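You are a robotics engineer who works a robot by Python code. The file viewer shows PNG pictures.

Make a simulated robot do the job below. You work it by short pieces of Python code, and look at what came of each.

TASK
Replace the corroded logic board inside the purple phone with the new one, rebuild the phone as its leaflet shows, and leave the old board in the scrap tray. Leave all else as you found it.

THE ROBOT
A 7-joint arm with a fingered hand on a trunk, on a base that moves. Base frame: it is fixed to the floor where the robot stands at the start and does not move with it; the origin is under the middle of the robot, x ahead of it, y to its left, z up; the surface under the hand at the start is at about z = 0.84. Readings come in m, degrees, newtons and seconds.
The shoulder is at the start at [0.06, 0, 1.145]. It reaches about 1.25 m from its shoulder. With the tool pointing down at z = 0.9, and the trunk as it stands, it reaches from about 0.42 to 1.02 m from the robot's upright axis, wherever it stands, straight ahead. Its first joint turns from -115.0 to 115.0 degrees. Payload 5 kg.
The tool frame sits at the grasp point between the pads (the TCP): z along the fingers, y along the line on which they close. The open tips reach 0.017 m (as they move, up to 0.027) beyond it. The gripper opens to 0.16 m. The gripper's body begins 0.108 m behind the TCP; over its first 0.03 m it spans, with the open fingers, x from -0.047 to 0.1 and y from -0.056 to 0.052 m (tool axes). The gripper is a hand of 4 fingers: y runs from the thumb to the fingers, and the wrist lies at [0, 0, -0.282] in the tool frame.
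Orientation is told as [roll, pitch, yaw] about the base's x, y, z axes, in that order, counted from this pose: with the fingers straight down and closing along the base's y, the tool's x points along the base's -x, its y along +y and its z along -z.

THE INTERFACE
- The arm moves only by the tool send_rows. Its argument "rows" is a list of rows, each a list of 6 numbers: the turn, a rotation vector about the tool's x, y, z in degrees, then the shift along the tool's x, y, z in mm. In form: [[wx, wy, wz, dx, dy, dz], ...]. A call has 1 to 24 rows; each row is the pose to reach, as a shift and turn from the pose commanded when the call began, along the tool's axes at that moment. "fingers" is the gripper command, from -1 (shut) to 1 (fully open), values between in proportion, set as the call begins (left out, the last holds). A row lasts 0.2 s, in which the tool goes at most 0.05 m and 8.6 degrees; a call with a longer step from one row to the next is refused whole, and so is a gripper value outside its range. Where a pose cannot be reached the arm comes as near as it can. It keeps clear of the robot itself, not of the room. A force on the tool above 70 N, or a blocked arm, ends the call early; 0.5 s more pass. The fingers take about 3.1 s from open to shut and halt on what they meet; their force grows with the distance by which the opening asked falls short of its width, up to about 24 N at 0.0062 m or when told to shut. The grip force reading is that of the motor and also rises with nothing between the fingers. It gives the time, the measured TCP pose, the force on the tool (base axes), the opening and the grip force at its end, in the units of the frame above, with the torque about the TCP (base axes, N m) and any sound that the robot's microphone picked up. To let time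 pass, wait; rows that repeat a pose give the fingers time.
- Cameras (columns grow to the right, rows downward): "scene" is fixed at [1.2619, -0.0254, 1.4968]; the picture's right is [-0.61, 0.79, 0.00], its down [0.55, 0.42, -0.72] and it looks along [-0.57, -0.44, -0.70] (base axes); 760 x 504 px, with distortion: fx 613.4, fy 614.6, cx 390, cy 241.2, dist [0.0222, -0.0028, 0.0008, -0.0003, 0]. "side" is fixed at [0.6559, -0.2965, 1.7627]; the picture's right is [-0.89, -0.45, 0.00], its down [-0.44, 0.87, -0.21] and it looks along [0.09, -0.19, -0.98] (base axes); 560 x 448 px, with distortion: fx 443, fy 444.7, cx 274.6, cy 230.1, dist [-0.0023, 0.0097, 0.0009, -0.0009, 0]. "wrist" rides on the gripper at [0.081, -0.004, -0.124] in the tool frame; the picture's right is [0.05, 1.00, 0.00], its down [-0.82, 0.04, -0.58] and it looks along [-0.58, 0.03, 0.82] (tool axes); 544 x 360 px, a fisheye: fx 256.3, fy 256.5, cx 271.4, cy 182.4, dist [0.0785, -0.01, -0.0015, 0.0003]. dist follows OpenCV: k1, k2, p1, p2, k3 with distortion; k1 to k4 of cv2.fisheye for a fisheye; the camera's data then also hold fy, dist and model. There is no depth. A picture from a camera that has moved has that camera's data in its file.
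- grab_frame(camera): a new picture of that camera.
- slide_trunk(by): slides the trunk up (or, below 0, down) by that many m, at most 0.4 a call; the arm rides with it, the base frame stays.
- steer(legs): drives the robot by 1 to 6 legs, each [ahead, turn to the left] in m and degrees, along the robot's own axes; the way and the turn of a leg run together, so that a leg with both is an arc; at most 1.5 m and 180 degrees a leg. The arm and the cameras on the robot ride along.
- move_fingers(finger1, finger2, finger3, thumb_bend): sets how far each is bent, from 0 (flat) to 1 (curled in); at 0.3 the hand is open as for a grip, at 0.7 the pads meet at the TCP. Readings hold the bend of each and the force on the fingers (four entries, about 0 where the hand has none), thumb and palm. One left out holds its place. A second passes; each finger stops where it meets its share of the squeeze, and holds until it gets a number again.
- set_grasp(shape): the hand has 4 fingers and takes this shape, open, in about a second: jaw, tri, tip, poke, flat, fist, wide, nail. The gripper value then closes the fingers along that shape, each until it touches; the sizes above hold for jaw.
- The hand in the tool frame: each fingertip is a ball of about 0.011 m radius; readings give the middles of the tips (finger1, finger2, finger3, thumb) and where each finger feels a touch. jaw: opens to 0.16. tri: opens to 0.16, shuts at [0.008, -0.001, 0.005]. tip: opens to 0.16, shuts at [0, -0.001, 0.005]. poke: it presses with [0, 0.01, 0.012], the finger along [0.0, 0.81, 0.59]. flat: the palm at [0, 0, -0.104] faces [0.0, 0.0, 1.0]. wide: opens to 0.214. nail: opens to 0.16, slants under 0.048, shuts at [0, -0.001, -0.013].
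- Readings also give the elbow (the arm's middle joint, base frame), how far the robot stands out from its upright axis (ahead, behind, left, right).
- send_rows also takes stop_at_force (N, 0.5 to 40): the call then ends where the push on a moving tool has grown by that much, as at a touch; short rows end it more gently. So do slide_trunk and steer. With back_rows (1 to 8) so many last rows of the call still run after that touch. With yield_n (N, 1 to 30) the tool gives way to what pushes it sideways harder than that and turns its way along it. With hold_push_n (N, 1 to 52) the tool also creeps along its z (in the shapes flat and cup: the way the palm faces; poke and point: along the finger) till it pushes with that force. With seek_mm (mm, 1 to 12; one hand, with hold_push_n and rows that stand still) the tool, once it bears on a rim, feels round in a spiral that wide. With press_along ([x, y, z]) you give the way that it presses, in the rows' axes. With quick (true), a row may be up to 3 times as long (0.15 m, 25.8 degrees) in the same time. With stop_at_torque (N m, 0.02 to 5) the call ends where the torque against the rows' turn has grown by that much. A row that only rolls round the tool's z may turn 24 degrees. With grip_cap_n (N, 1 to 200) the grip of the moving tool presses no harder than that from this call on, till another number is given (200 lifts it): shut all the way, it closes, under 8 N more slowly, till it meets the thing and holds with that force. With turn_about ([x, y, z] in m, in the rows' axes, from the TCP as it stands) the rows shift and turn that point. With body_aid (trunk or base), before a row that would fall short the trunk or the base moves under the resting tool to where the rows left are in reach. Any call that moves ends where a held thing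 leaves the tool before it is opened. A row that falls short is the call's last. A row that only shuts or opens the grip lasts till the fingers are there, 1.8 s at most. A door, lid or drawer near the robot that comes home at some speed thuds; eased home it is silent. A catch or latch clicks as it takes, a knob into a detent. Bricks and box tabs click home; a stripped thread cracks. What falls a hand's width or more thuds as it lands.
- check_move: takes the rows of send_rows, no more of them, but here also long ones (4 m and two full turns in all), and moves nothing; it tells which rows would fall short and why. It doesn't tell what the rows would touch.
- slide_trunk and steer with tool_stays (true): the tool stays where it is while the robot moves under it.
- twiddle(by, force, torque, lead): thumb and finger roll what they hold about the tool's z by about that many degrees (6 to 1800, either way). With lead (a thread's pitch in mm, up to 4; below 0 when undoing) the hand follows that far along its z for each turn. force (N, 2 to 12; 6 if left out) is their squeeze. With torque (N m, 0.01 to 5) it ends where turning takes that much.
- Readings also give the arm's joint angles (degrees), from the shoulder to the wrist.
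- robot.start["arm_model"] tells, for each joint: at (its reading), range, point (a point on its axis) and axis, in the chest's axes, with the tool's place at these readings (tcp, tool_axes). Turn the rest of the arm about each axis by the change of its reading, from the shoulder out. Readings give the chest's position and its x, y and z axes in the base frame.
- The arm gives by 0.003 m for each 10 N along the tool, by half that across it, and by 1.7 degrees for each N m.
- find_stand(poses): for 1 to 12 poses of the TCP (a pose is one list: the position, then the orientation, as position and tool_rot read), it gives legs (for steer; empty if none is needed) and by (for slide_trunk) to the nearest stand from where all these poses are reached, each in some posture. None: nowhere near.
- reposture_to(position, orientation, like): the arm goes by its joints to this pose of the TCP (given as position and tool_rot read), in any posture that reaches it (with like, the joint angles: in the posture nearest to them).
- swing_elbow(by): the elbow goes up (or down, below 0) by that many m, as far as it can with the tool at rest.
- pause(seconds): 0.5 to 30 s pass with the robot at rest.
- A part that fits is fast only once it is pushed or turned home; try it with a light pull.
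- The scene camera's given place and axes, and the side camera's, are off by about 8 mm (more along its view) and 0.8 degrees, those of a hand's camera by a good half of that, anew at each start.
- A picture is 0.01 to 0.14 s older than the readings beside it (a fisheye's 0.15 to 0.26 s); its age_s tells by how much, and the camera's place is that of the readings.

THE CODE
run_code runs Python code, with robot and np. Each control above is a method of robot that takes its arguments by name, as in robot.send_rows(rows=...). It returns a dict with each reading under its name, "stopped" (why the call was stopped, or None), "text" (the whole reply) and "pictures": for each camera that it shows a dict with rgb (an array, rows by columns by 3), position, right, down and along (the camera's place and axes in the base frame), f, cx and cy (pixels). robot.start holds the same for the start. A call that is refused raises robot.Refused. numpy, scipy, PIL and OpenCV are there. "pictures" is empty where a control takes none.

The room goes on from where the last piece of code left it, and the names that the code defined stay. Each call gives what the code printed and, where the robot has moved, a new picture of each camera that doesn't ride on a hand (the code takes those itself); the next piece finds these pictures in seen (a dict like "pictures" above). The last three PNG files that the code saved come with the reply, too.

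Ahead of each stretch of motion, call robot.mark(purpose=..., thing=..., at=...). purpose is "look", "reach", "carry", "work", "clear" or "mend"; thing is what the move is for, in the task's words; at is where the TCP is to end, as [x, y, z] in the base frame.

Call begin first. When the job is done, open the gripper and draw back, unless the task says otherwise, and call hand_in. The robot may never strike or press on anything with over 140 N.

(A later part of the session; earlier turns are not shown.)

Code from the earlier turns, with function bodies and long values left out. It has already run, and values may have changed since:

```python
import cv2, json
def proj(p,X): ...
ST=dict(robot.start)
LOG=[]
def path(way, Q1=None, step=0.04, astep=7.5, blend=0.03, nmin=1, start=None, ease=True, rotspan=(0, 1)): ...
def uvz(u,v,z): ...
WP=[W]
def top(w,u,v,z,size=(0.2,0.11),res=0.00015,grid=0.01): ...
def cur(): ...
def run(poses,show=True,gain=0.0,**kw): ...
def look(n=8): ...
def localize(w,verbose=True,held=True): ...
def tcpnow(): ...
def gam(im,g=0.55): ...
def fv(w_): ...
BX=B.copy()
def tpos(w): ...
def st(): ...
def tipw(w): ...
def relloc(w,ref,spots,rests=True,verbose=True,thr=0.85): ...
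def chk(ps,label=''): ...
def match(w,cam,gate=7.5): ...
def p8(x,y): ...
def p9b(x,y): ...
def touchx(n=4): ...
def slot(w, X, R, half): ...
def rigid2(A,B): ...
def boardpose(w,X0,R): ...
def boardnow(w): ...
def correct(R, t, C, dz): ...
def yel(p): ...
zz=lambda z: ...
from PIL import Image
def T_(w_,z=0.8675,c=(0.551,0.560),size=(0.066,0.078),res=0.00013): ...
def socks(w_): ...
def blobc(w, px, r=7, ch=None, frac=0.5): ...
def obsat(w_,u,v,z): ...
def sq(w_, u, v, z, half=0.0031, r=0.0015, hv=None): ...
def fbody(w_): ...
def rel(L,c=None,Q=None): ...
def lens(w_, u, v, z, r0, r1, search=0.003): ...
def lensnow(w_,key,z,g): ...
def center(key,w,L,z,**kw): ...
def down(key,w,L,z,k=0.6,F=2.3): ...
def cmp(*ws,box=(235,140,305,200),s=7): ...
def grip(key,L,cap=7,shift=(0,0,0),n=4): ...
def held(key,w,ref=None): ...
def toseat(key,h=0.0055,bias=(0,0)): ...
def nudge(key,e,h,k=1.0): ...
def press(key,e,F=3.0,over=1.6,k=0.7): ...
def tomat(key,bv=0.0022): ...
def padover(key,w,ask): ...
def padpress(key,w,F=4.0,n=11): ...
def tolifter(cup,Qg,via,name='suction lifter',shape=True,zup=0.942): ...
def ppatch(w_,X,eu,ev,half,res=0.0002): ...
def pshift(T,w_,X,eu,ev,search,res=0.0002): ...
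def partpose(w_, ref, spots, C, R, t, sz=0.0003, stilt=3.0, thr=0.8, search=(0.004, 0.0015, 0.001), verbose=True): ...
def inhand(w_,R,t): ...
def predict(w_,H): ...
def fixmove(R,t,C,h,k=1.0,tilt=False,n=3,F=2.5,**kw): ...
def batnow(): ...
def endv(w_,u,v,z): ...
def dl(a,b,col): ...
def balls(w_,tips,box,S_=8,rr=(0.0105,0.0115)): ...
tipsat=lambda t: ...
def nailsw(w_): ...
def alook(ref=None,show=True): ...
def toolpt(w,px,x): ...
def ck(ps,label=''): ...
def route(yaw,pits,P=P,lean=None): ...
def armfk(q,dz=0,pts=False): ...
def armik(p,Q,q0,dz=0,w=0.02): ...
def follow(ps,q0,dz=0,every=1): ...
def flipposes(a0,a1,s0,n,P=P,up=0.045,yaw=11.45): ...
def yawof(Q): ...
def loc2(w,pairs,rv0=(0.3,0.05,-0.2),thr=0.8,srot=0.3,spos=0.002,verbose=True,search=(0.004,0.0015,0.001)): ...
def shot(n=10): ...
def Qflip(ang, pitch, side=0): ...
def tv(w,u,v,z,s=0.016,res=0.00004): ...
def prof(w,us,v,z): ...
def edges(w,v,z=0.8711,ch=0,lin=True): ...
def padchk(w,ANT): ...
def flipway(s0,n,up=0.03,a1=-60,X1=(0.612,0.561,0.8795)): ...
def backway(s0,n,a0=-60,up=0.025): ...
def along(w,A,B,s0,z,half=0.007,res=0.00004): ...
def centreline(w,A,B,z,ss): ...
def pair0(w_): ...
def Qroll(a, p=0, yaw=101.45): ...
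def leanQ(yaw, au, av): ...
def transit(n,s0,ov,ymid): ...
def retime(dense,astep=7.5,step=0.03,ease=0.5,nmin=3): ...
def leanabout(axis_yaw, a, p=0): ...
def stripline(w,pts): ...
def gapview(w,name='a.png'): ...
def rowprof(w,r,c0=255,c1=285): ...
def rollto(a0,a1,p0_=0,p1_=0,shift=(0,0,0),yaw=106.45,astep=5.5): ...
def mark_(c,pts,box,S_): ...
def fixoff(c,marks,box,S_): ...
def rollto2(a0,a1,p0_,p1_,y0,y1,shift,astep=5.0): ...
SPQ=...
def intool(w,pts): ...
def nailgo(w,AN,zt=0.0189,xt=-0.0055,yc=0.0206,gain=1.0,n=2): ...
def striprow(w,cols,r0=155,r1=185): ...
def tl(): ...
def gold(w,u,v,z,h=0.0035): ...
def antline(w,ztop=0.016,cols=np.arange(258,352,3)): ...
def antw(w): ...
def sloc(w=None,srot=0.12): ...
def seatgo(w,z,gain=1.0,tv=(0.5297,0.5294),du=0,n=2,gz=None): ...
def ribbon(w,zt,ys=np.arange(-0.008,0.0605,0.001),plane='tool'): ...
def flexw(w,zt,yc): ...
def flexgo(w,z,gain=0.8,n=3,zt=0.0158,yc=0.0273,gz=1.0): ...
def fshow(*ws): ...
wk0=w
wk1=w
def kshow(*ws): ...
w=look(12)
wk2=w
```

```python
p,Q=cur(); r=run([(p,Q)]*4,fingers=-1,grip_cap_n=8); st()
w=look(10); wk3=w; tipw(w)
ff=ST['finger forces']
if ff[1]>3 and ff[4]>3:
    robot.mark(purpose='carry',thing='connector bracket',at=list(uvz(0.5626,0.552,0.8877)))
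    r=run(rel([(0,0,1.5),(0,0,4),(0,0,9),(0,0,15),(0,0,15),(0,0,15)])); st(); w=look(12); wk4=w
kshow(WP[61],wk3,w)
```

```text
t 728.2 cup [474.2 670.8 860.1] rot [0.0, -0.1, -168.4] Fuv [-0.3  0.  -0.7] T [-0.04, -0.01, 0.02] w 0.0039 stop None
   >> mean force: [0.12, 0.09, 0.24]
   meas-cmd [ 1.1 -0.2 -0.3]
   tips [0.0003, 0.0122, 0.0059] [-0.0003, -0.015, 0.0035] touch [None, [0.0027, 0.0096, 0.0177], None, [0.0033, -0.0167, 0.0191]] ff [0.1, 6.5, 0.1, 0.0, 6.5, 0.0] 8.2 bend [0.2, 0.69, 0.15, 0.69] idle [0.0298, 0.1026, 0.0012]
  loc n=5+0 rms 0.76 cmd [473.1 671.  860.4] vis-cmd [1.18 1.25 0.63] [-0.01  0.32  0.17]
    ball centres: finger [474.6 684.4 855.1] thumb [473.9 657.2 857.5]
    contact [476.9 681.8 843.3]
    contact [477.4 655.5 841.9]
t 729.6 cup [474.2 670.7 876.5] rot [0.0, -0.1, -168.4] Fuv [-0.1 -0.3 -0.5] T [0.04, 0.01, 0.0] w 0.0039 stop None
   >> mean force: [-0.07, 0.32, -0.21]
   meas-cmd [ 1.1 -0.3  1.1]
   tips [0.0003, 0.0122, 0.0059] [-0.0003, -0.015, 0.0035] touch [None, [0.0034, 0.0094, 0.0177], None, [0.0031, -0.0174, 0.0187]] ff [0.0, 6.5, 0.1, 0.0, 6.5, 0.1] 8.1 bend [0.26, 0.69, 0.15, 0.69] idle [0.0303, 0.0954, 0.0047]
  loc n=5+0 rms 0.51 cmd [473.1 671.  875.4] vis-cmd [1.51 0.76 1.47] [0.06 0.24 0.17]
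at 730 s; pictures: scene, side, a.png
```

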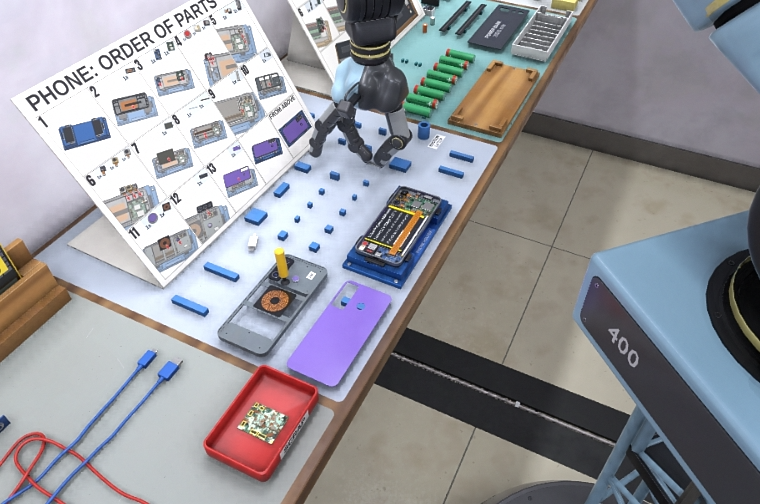

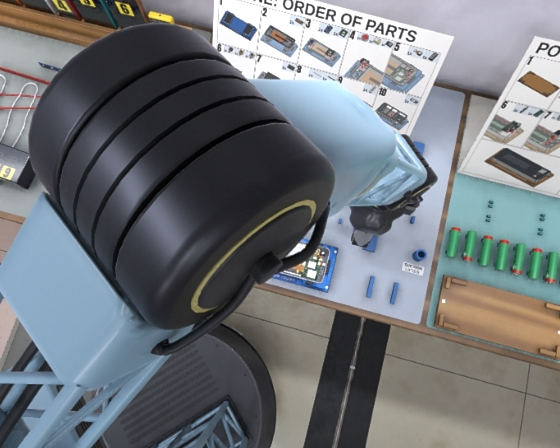

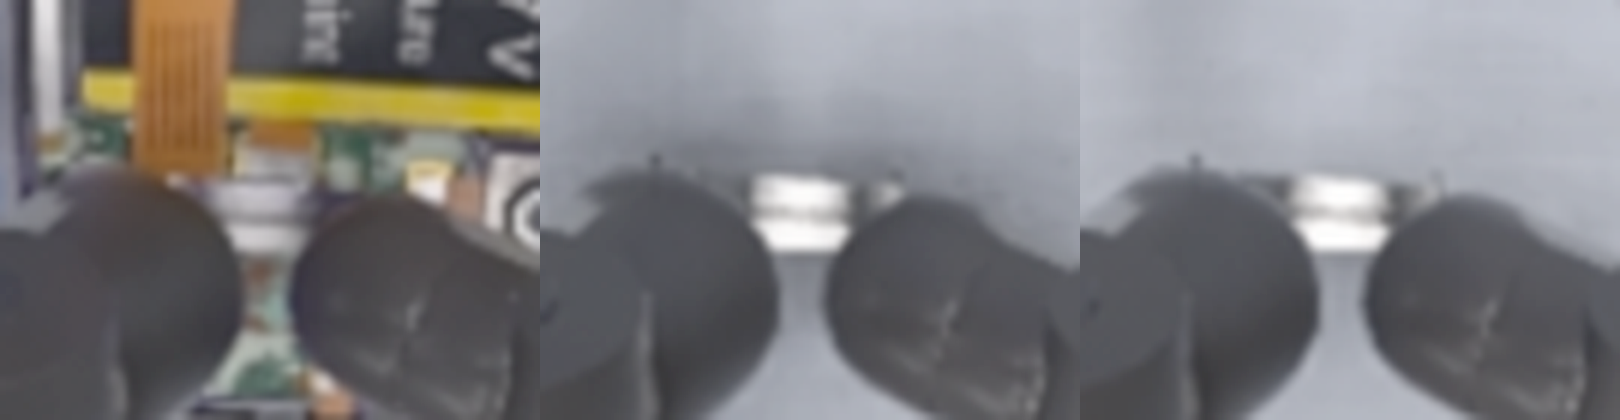

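```python
for l in LOG[-7:]: print(l['clock'],l['shape'],l['bend'],l['fingertips'])
for i in (60,64,65,67,68,69,70,71,276,277,278,279,280,281,282,283,284,285): l=LOG[i]; print(i,l['clock'],l['shape'],l['bend'],l['width'])
```

```text
718.2 fingers [0.0, 0.37, 0.0, 0.64] [[0.0303, 0.1273, -0.0156], [0.0, 0.0768, 0.0058], [-0.0302, 0.1265, -0.016], [-0.0002, -0.0241, 0.0031]]
719.8 fingers [0.0, 0.37, 0.0, 0.64] [[0.0303, 0.1273, -0.0156], [0.0005, 0.0771, 0.0062], [-0.0302, 0.1265, -0.016], [-0.0001, -0.0246, 0.0044]]
723.5 tip [0.01, 0.67, 0.01, 0.67] [[0.0302, 0.124, -0.0137], [-0.0003, 0.0163, 0.0051], [-0.0298, 0.124, -0.014], [-0.0001, -0.0189, 0.0041]]
725.1 tip [0.01, 0.67, 0.01, 0.67] [[0.0302, 0.124, -0.0137], [-0.0003, 0.0163, 0.0051], [-0.0298, 0.124, -0.014], [-0.0001, -0.0189, 0.0041]]
726.1 tip [0.01, 0.67, 0.01, 0.67] [[0.0302, 0.124, -0.0137], [-0.0003, 0.0163, 0.0051], [-0.0298, 0.124, -0.014], [-0.0001, -0.0189, 0.0041]]
728.2 tip [0.2, 0.69, 0.15, 0.69] [[0.0298, 0.1026, 0.0012], [0.0003, 0.0122, 0.0059], [-0.0302, 0.1072, -0.0014], [-0.0003, -0.015, 0.0035]]
729.6 tip [0.26, 0.69, 0.15, 0.69] [[0.0303, 0.0954, 0.0047], [0.0003, 0.0122, 0.0059], [-0.03, 0.1083, -0.0001], [-0.0003, -0.015, 0.0035]]
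60 132.6 tip [0.03, 0.66, 0.01, 0.65] 0.017
64 139.7 tip [0.02, 0.67, 0.01, 0.67] 0.0139
65 141.8 tip [0.16, 0.7, 0.26, 0.68] 0.0046
67 145.6 tip [0.23, 0.69, 0.25, 0.7] 0.0028
68 147.6 tip [0.26, 0.69, 0.27, 0.7] 0.0028
69 150.0 tip [0.26, 0.69, 0.27, 0.7] 0.0027
70 152.1 tip [0.26, 0.69, 0.27, 0.7] 0.0026
71 154.1 tip [0.01, 0.66, 0.02, 0.66] 0.0169
276 559.1 tip [0.27, 0.69, 0.27, 0.67] 0.009
277 560.1 tip [0.27, 0.69, 0.27, 0.67] 0.0086
278 561.9 tip [0.27, 0.69, 0.27, 0.67] 0.0087
279 562.8 tip [0.27, 0.69, 0.27, 0.67] 0.0087
280 565.4 tip [0.27, 0.69, 0.27, 0.67] 0.0087
281 567.5 tip [0.27, 0.69, 0.27, 0.67] 0.0087
282 568.7 tip [0.27, 0.69, 0.27, 0.67] 0.0087
283 571.6 tip [0.03, 0.62, 0.03, 0.62] 0.0325
284 572.8 fingers [0.03, 0.42, 0.03, 0.64] 0.1376
285 578.1 fingers [0.02, 0.4, 0.02, 0.64] 0.1378
at 730 s; pictures: none, as the robot has not moved
```

```python
c=tcpnow()
ps=path([uvz(c[0]+0.003,c[1]-0.004,0.903),uvz(0.558,0.556,0.904),uvz(0.5612,0.5522,0.8935)],step=0.025,blend=0.02)
chk(ps); run(ps+ps[-1:]*2); st()
w=look(14); wk5=w
SPK=[s for s in SPQ if not (abs(s[1]-0.5445)<0.008 and s[0]>0.56) and s[0]>0.57]+[(0.563,0.5855,0.8715,0.006),(0.548,0.5855,0.8715,0.006),(0.575,0.5345,0.8711,0.003),(0.585,0.5885,0.8711,0.005),(0.585,0.5585,0.8711,0.005),(0.6,0.5685,0.8711,0.005),(0.6,0.578,0.8711,0.005),(0.527,0.5518,0.87,0.004),(0.527,0.541,0.87,0.004),(0.5074,0.5227,0.8505,0.004),(0.507,0.5984,0.85,0.004)]
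relloc(w,WP[53],SPK); tipw(w)
kshow(WP[53],WP[61],w)
Image.fromarray(gam(w['rgb'],0.8)).resize((1088,720),Image.LANCZOS).save('b.png')
```

```text
every row is in reach
t 732.3 cup [560.1 553.4 893.4] rot [0.0, -0.2, -168.4] Fuv [ 0.3 -0.5 -0.1] T [0.01, 0.02, -0.01] w 0.0039 stop None
   >> mean force: [0.37, -0.11, -0.11]
   meas-cmd [-1.1  1.2 -0.1]
   tips [0.0003, 0.0122, 0.0059] [-0.0003, -0.015, 0.0035] touch [None, [0.0028, 0.0104, 0.0176], None, [0.0037, -0.0169, 0.0184]] ff [0.0, 6.5, 0.0, 0.0, 6.3, 0.1] 7.7 bend [0.27, 0.69, 0.15, 0.69] idle [0.0303, 0.0954, 0.0047]
  loc n=9+0 rms 0.92 cmd [561.2 552.2 893.5] vis-cmd [-0.11  0.98  0.98] [0.04 0.14 0.18]
  rel n=9+14 rms 0.87 tcp [561.18 553.06 894.23] vis-cmd [-0.02  0.86  0.73] [-0.1   0.17  0.16]
    ball centres: finger [561.5 565.3 888.3] thumb [560.8 538.1 890.7]
    contact [564.  563.5 876.6]
    contact [564.8 536.2 875.8]
at 732 s; pictures: scene, side, a.png, b.png
```

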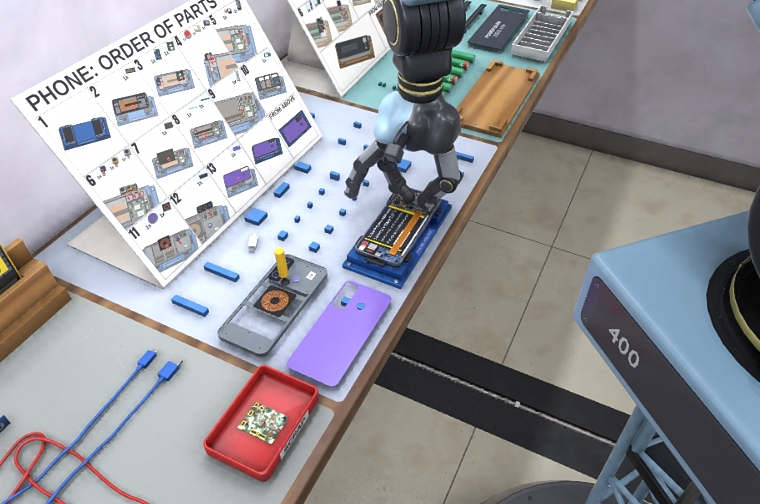

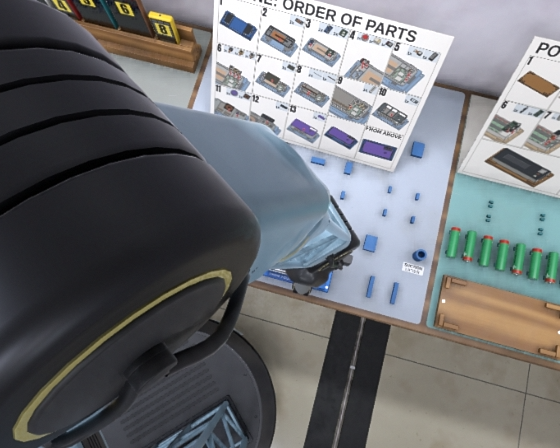

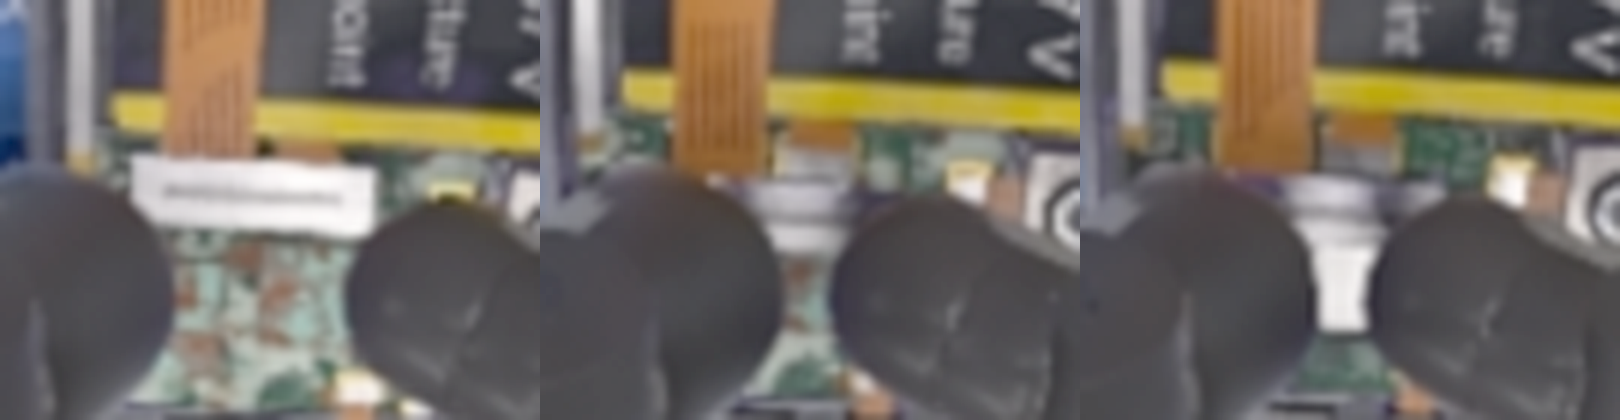

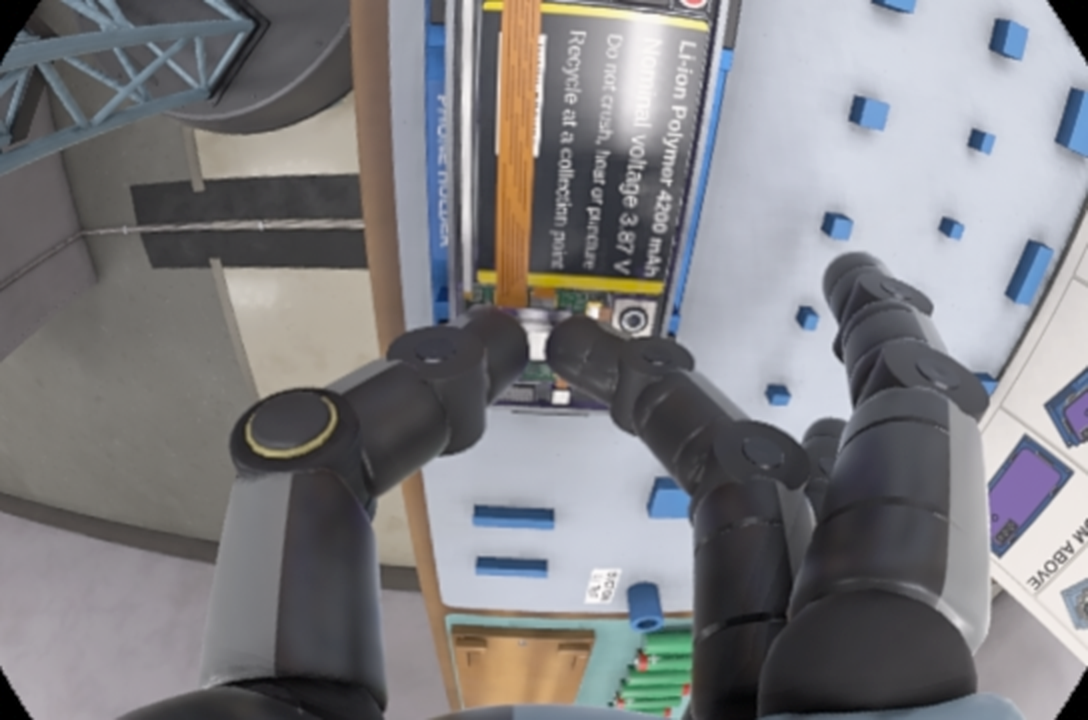

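```python
def groove(w,zt,ys=np.arange(-0.001,0.0031,0.0005),yoff=0):
    pv,Qv=w['vis']; t=np.arange(-0.004,0.010,0.00004); out=[]
    P_=[]
    for y in ys:
        X=pv+np.c_[t,np.full_like(t,y+yoff),np.full_like(t,zt)]@Qv.T; uv=proj(w,X).astype(np.float32)
        P_.append(cv2.remap(w['rgb'].astype(np.float32),uv[None,:,0],uv[None,:,1],cv2.INTER_CUBIC)[0].mean(1))
    return t,np.mean(P_,0)
r=run(rel([(0.6,-0.4,-1.5),(1.0,-0.65,-3.0),(1.0,-0.65,-4.4),(1.0,-0.65,-4.4),(1.0,-0.65,-4.4)]),stop_at_force=2.3); st()
w=look(14); wk6=w; relloc(w,WP[53],SPK); tipw(w)
kshow(WP[60],wk5,w)
import matplotlib; matplotlib.use('Agg'); import matplotlib.pyplot as plt
plt.figure(figsize=(10,5))
for nm,x,zt in [('59 seated',WP[59],tpos(WP[59])[2]-0.8724),('60 seated',WP[60],0.0153),('wk2',wk2,0.01453),('wk3',wk3,0.0147),('wk4',wk4,0.0147),('wk6',wk6,0.0147)]:
    t,p_=groove(x,zt,yoff=-0.0025); plt.plot(t*1000,p_,label=nm+' u=%.2f'%(tpos(x)[0]*1000))
plt.legend(); plt.grid(); plt.savefig('b.png'); plt.close()
```

```text
t 733.6 cup [563.4 550.8 890.7] rot [0.0, -0.1, -168.4] Fuv [ 0.  -0.5  0.6] T [-0.05, -0.04, -0.01] w 0.0039 stop None
   >> mean force: [0.07, -0.07, -0.17]
   meas-cmd [ 1.2 -0.8  1.6]
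   tips [0.0003, 0.0122, 0.0059] [-0.0003, -0.015, 0.0035] touch [None, [0.0032, 0.0104, 0.0177], None, [0.0033, -0.0166, 0.0185]] ff [0.0, 6.3, 0.0, 0.0, 6.4, 0.1] 8.3 bend [0.27, 0.69, 0.15, 0.69] idle [0.0303, 0.0954, 0.0047]
  loc n=9+0 rms 0.79 cmd [562.2 551.6 889.1] vis-cmd [-0.38  0.71  0.87] [0.03 0.14 0.18]
  rel n=9+14 rms 0.86 tcp [561.93 552.17 889.7 ] vis-cmd [-0.27  0.62  0.6 ] [-0.12  0.18  0.16]
    ball centres: finger [562.2 564.4 883.8] thumb [561.6 537.2 886.2]
    contact [565.1 562.6 872. ]
    contact [565.1 535.6 871.2]
Traceback (most recent call last):
  File "code429", line 11, in <module>
    import matplotlib; matplotlib.use('Agg'); import matplotlib.pyplot as plt
    ^^^^^^^^^^^^^^^^^
ModuleNotFoundError: No module named 'matplotlib'
at 734 s; pictures: scene, side, a.png
```

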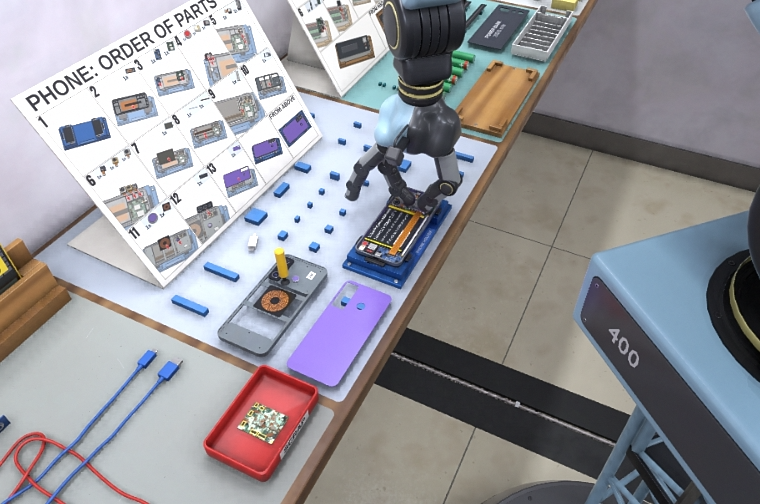

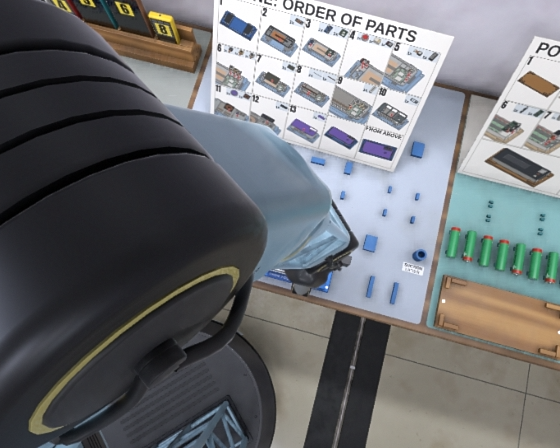

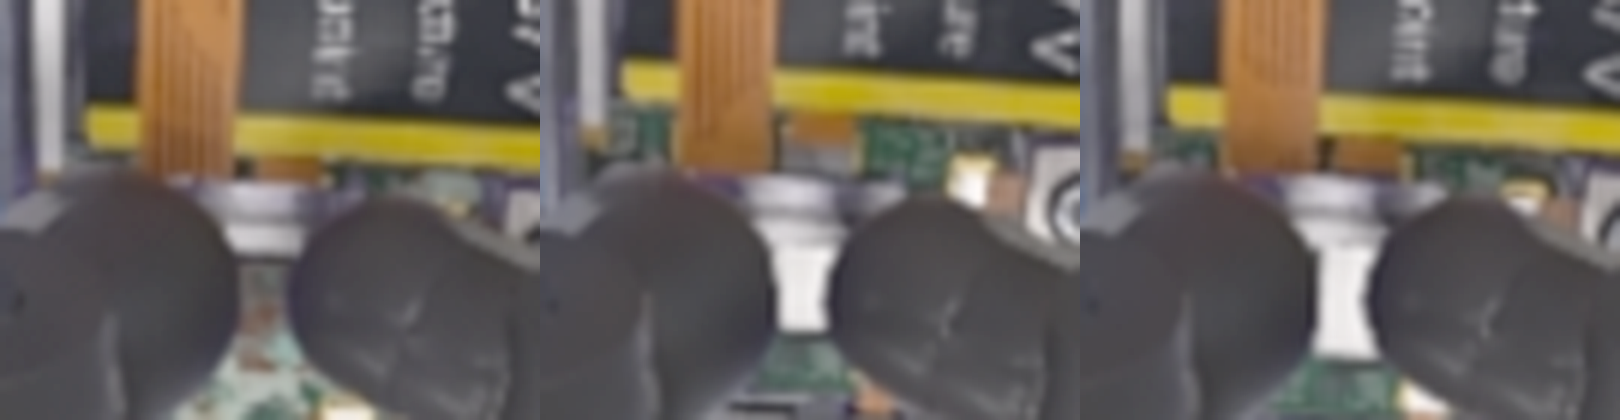

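```python
im=np.full((600,1400,3),255,np.uint8); cols=[(255,0,0),(200,100,0),(0,160,0),(0,0,255),(160,0,160),(0,0,0)]
for k in range(-4,11): cv2.line(im,(int((k+4)*100),0),(int((k+4)*100),600),(210,210,210),1); cv2.putText(im,str(k),(int((k+4)*100)+3,590),0,0.5,(0,0,0))
for j,(nm,x,zt) in enumerate([('59 seated',WP[59],tpos(WP[59])[2]-0.8724),('60 seated',WP[60],0.0153),('wk2',wk2,0.01453),('wk3',wk3,0.0147),('wk4',wk4,0.0147),('wk6',wk6,0.0147)]):
    t,p_=groove(x,zt,yoff=-0.0025); cv2.polylines(im,[np.c_[(t*1000+4)*100,590-p_*2.2].astype(np.int32)],False,cols[j],2); cv2.putText(im,nm+' u=%.2f'%(tpos(x)[0]*1000),(1130,20+20*j),0,0.55,cols[j],2)
Image.fromarray(im).save('b.png')
```

```text
at 734 s; pictures: b.png
```

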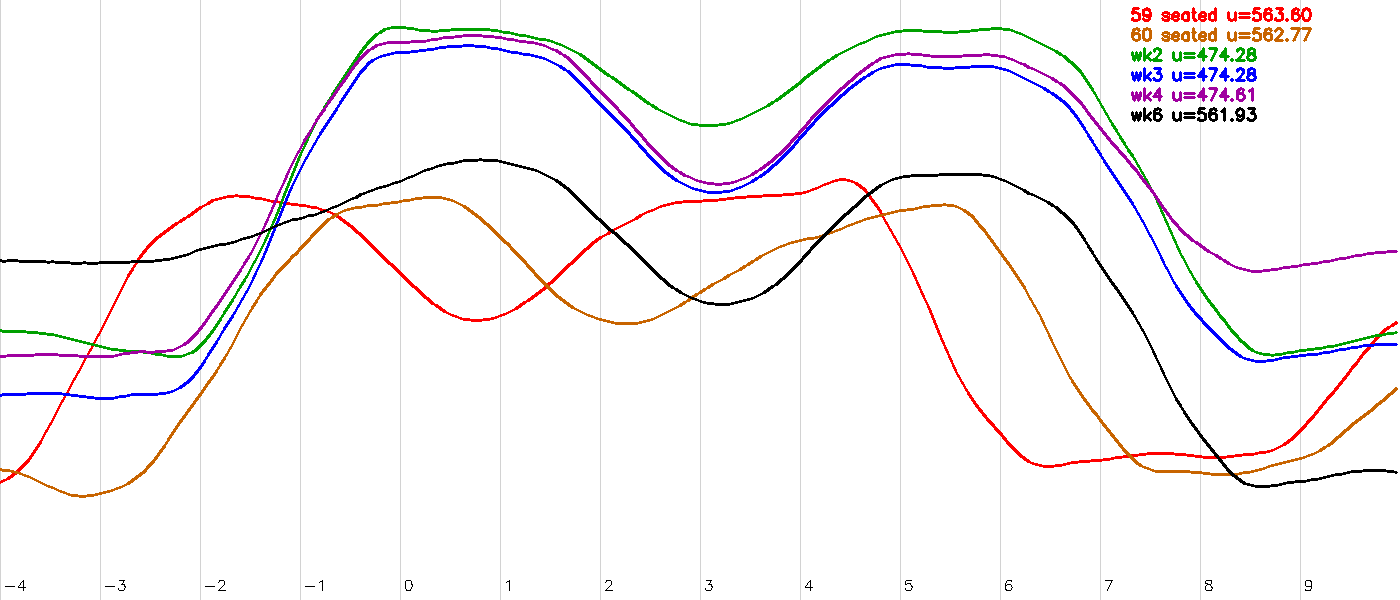

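```python
import copy
def groove_u(x,z=0.8724,vs=np.arange(0.548,0.552,0.0005)):
    t=np.arange(0.563,0.568,0.00004); P_=[]
    for v in vs:
        X=np.array([uvz(a,v,z) for a in t]); uv=proj(x,X).astype(np.float32); P_.append(cv2.remap(x['rgb'].astype(np.float32),uv[None,:,0],uv[None,:,1],cv2.INTER_CUBIC)[0].mean(1))
    p=np.mean(P_,0); k=np.argmin(p[20:-20])+20; c=np.polyfit(t[k-18:k+19]-t[k],p[k-18:k+19],2); return (t[k]-c[1]/2/c[0])*1000
KS={}
for i in (50,51,52,53,54,55,56,57,59,60):
    x=dict(WP[i]); 
    if i!=53: relloc(x,WP[53],SPK)
    KS[i]=x; print(i,'groove u %.2f'%groove_u(x))
print(intool(KS[60],[(0.56545,0.5354,0.8724),(0.56545,0.5627,0.8724)]))
```

```text
rel n=8+15 rms 0.77 tcp [567.39 552.04 887.77] vis-cmd [ 1.39  0.04 -0.23] [-0.41 -0.08  0.08]
50 groove u 565.66
  rel n=7+13 rms 0.77 tcp [565.03 549.62 868.68] vis-cmd [ 1.06  0.65 -0.22] [-0.44 -0.07  0.1 ]
51 groove u 565.51
  rel n=6+13 rms 0.76 tcp [565.83 549.54 868.68] vis-cmd [ 1.87  0.56 -0.32] [-0.38 -0.06  0.09]
52 groove u 562.94
53 groove u 565.49
  rel n=9+14 rms 0.84 tcp [563.63 550.44 886.64] vis-cmd [ 1.52  0.56 -0.86] [-0.31 -0.07  0.09]
54 groove u 565.46
  rel n=9+14 rms 0.83 tcp [563.63 550.43 886.65] vis-cmd [ 1.53  0.56 -0.85] [-0.31 -0.07  0.09]
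55 groove u 565.46
  rel n=9+14 rms 0.86 tcp [564.93 552.57 890.09] vis-cmd [ 1.13 -0.13 -1.41] [-0.38 -0.09  0.06]
56 groove u 565.34
  rel n=8+14 rms 0.60 tcp [565.77 553.79 886.42] vis-cmd [ 1.67  0.59 -0.38] [-0.35 -0.05  0.09]
57 groove u 565.61
  rel n=9+14 rms 0.88 tcp [563.66 553.32 888.21] vis-cmd [2.16 0.92 0.81] [-0.39 -0.1   0.1 ]
59 groove u 564.55
  rel n=8+14 rms 0.69 tcp [562.91 552.1  887.47] vis-cmd [ 1.41 -0.3  -0.21] [-0.21 -0.06  0.05]
60 groove u 565.27
[array([  2.55, -16.76,  15.01]), array([ 2.53, 10.54, 15.11])]
at 734 s; pictures: none, as the robot has not moved
```

```python
robot.mark(purpose='work',thing='connector bracket',at=list(uvz(0.56235,0.5522,0.8871)))
r=run(rel([(0.3,0,-0.5),(0.35,0,-1.0),(0.35,0,-1.5),(0.35,0,-2.0),(0.35,0,-2.5),(0.35,0,-2.5),(0.35,0,-2.5)]),stop_at_force=4.0); st()
w=look(14); wk7=w; relloc(w,WP[53],SPK); tipw(w); print('groove at in-hand height %.2f'%groove_u(w,tpos(w)[2]-0.0147),'at seat height %.2f'%groove_u(w))
kshow(WP[60],wk6,w)
```

```text
t 735.2 cup [563.6 551.2 887.5] rot [-0.1, -0.2, -168.4] Fuv [-1.9  0.8  2.5] T [0.01, 0.03, -0.01] w 0.004 stop None
   >> mean force: [-1.71, -0.1, 2.73]
   >> heard: snap
   meas-cmd [ 1.3 -0.5  0.2]
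   tips [0.0003, 0.0122, 0.0059] [-0.0003, -0.015, 0.0035] touch [None, [0.0035, 0.0097, 0.0171], None, [0.0025, -0.0171, 0.0189]] ff [0.0, 7.2, 0.0, 0.0, 7.1, 0.0] 8.0 bend [0.27, 0.69, 0.15, 0.69] idle [0.0303, 0.0954, 0.0047]
  loc n=8+0 rms 0.81 cmd [562.5 551.6 886.6] vis-cmd [0.41 0.35 1.11] [0.05 0.13 0.2 ]
  rel n=8+15 rms 0.90 tcp [563.15 551.93 887.41] vis-cmd [0.6  0.38 0.81] [-0.08  0.21  0.17]
    ball centres: finger [563.5 564.1 881.5] thumb [562.8 536.9 883.9]
    contact [566.6 561.6 870.3]
    contact [565.5 534.8 868.5]
groove at in-hand height 566.33 at seat height 566.14
at 735 s; pictures: scene, side, a.png
```

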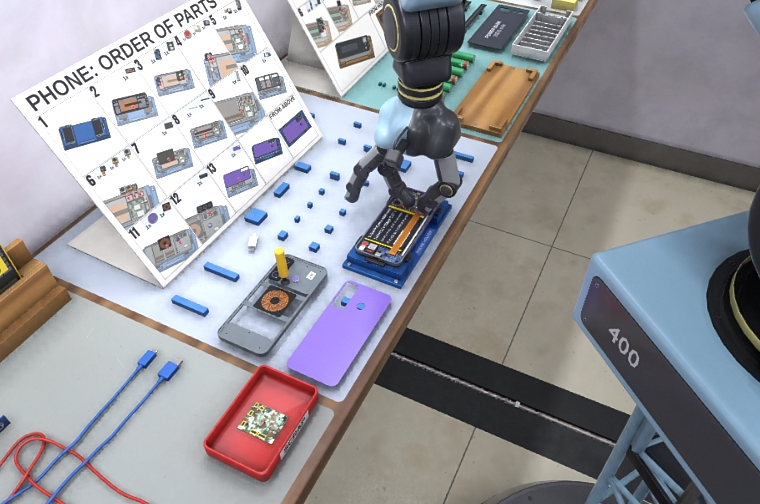

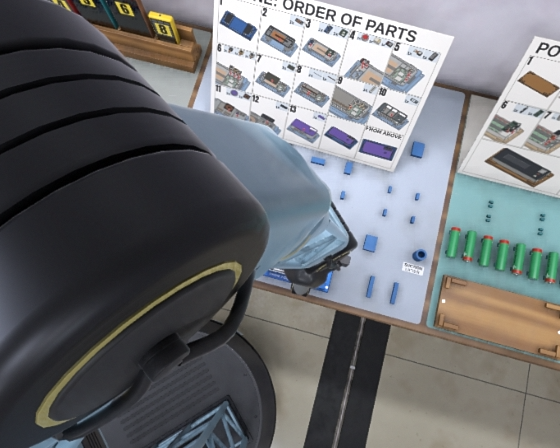

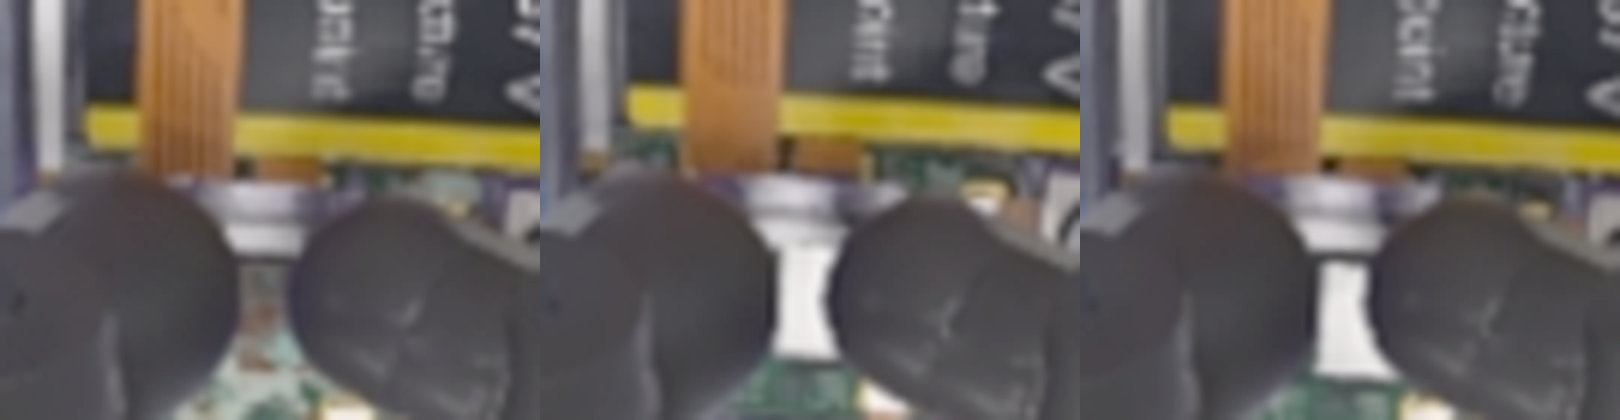

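```python
c=tcpnow(); robot.mark(purpose='clear',thing='connector bracket',at=list(uvz(c[0],c[1],c[2]+0.013)))
p,Q=cur(); r=run([(p,Q)]*2,fingers=fv(0.0105),grip_cap_n=200); st()
w=look(12); wk8=w; relloc(w,WP[53],SPK); tipw(w); print('groove at seat height %.2f'%groove_u(w))
if 'pop' not in r['text'] and max(ST['finger forces'])<1.0:
    r=run(rel([(0,0,1.5),(0,0,4),(0,0,8),(0,0,13),(0,0,13),(0,0,13)])); st()
    w=look(14); wk9=w; relloc(w,WP[53],SPK); print('groove at seat height %.2f'%groove_u(w))
Image.fromarray(np.hstack([gam(top(x,0.5695,0.549,0.8724,size=(0.04,0.05),res=0.00008,grid=0.005),0.7) for x in (WP[53],wk8,w)])).save('a.png')
```

```text
t 736.5 cup [564.1 551.4 886. ] rot [0.0, -0.1, -168.4] Fuv [1.2 1.9 0.8] T [0.0, 0.01, -0.02] w 0.0121 stop None
   >> mean force: [-0.95, -0.44, 1.29]
   meas-cmd [ 1.3 -0.4 -0.8]
   tips [0.0005, 0.0157, 0.006] [-0.0003, -0.0191, 0.0042] touch [None, None, None, [0.0035, -0.02, 0.0183]] ff [0.1, 0.0, 0.1, 0.1, 1.4, 0.0] 0.0 bend [0.02, 0.67, 0.05, 0.67] idle [0.0306, 0.1238, -0.0134]
  loc n=9+0 rms 0.73 cmd [562.5 551.6 886.6] vis-cmd [1.08 0.6  0.06] [-0.03  0.14  0.18]
  rel n=9+14 rms 0.59 tcp [563.66 552.11 886.66] vis-cmd [1.11 0.56 0.06] [-0.07  0.15  0.19]
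    ball centres: finger [564.2 567.8 880.7] thumb [563.3 533.  882.4]
    contact [567.  532.1 868.3]
groove at seat height 565.37
at 737 s; pictures: scene, side, a.png
```

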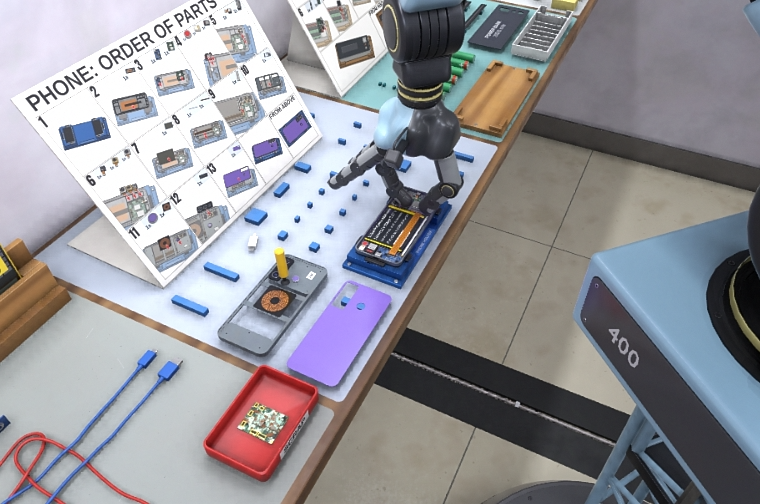

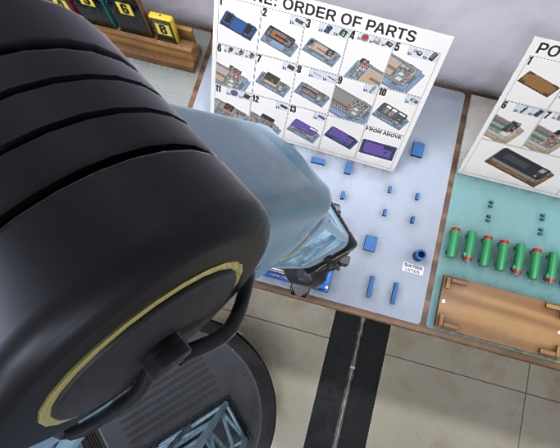

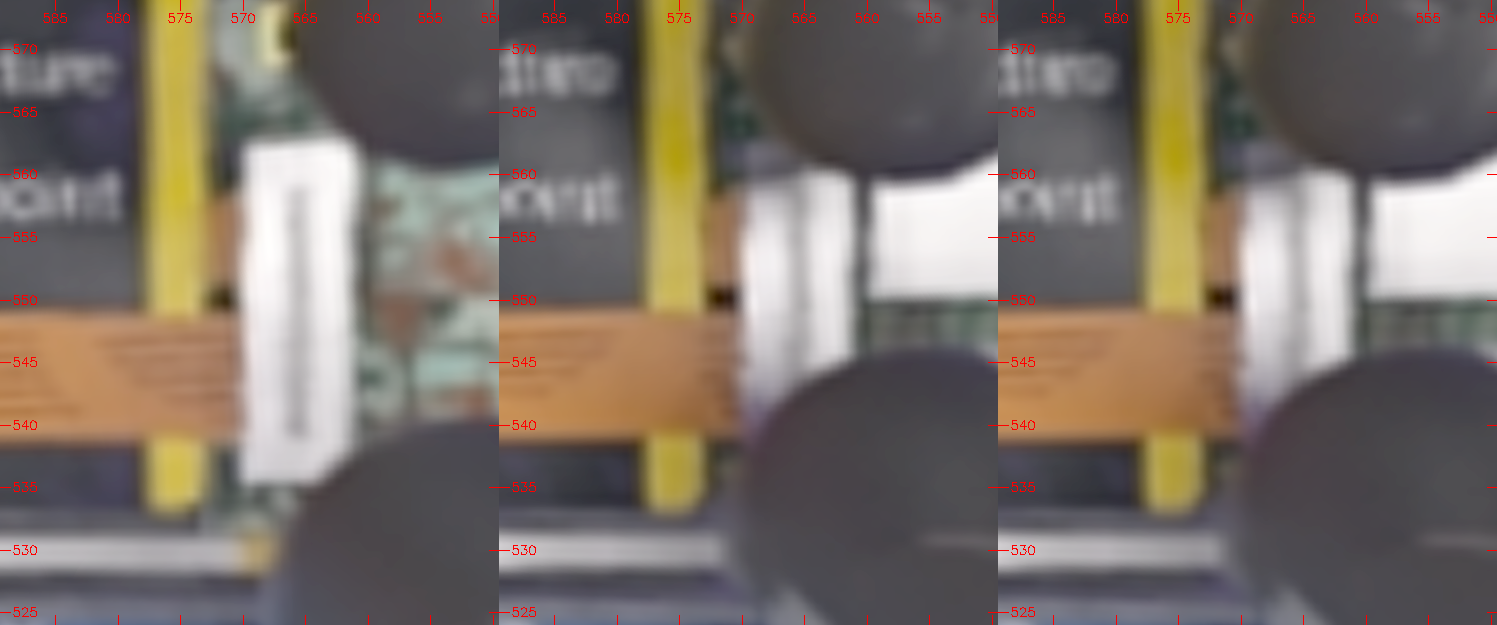

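```python
r=run(rel([(-0.15,0,1.5),(-0.3,0,4),(-0.3,0,8),(-0.3,0,13),(-0.3,0,16),(-0.3,0,16),(-0.3,0,16)])); st()
w=look(16); wk9=w; relloc(w,WP[53],SPK); print('groove at seat height %.2f'%groove_u(w))
Image.fromarray(np.hstack([gam(top(x,0.575,0.555,0.8715,size=(0.06,0.08),res=0.00008,grid=0.005),0.7) for x in (WP[53],w)])).save('a.png')
Image.fromarray(gam(w['rgb'],0.8)).resize((1088,720),Image.LANCZOS).save('b.png')
```

```text
t 738.3 cup [563.1 551.2 902.3] rot [0.0, -0.2, -168.4] Fuv [ 0.2 -0.4 -0.6] T [-0.01, 0.0, -0.02] w 0.0105 stop None
   >> mean force: [0.11, -0.37, 0.29]
   meas-cmd [ 0.8 -0.4 -0.3]
   tips [0.0005, 0.0157, 0.006] [-0.0001, -0.0185, 0.005] touch None ff [0.0, 0.0, 0.0, 0.0, 0.0, 0.1] 0.0 bend [0.02, 0.67, 0.01, 0.68] idle [0.0306, 0.1238, -0.0134]
  loc n=10+0 rms 0.85 cmd [562.2 551.6 902.6] vis-cmd [ 0.54 -0.32 -1.14] [-0.11  0.16  0.17]
  rel n=10+14 rms 0.61 tcp [562.81 551.27 901.47] vis-cmd [ 0.56 -0.28 -1.13] [-0.09  0.16  0.16]
groove at seat height 565.47
at 738 s; pictures: scene, side, a.png, b.png
```

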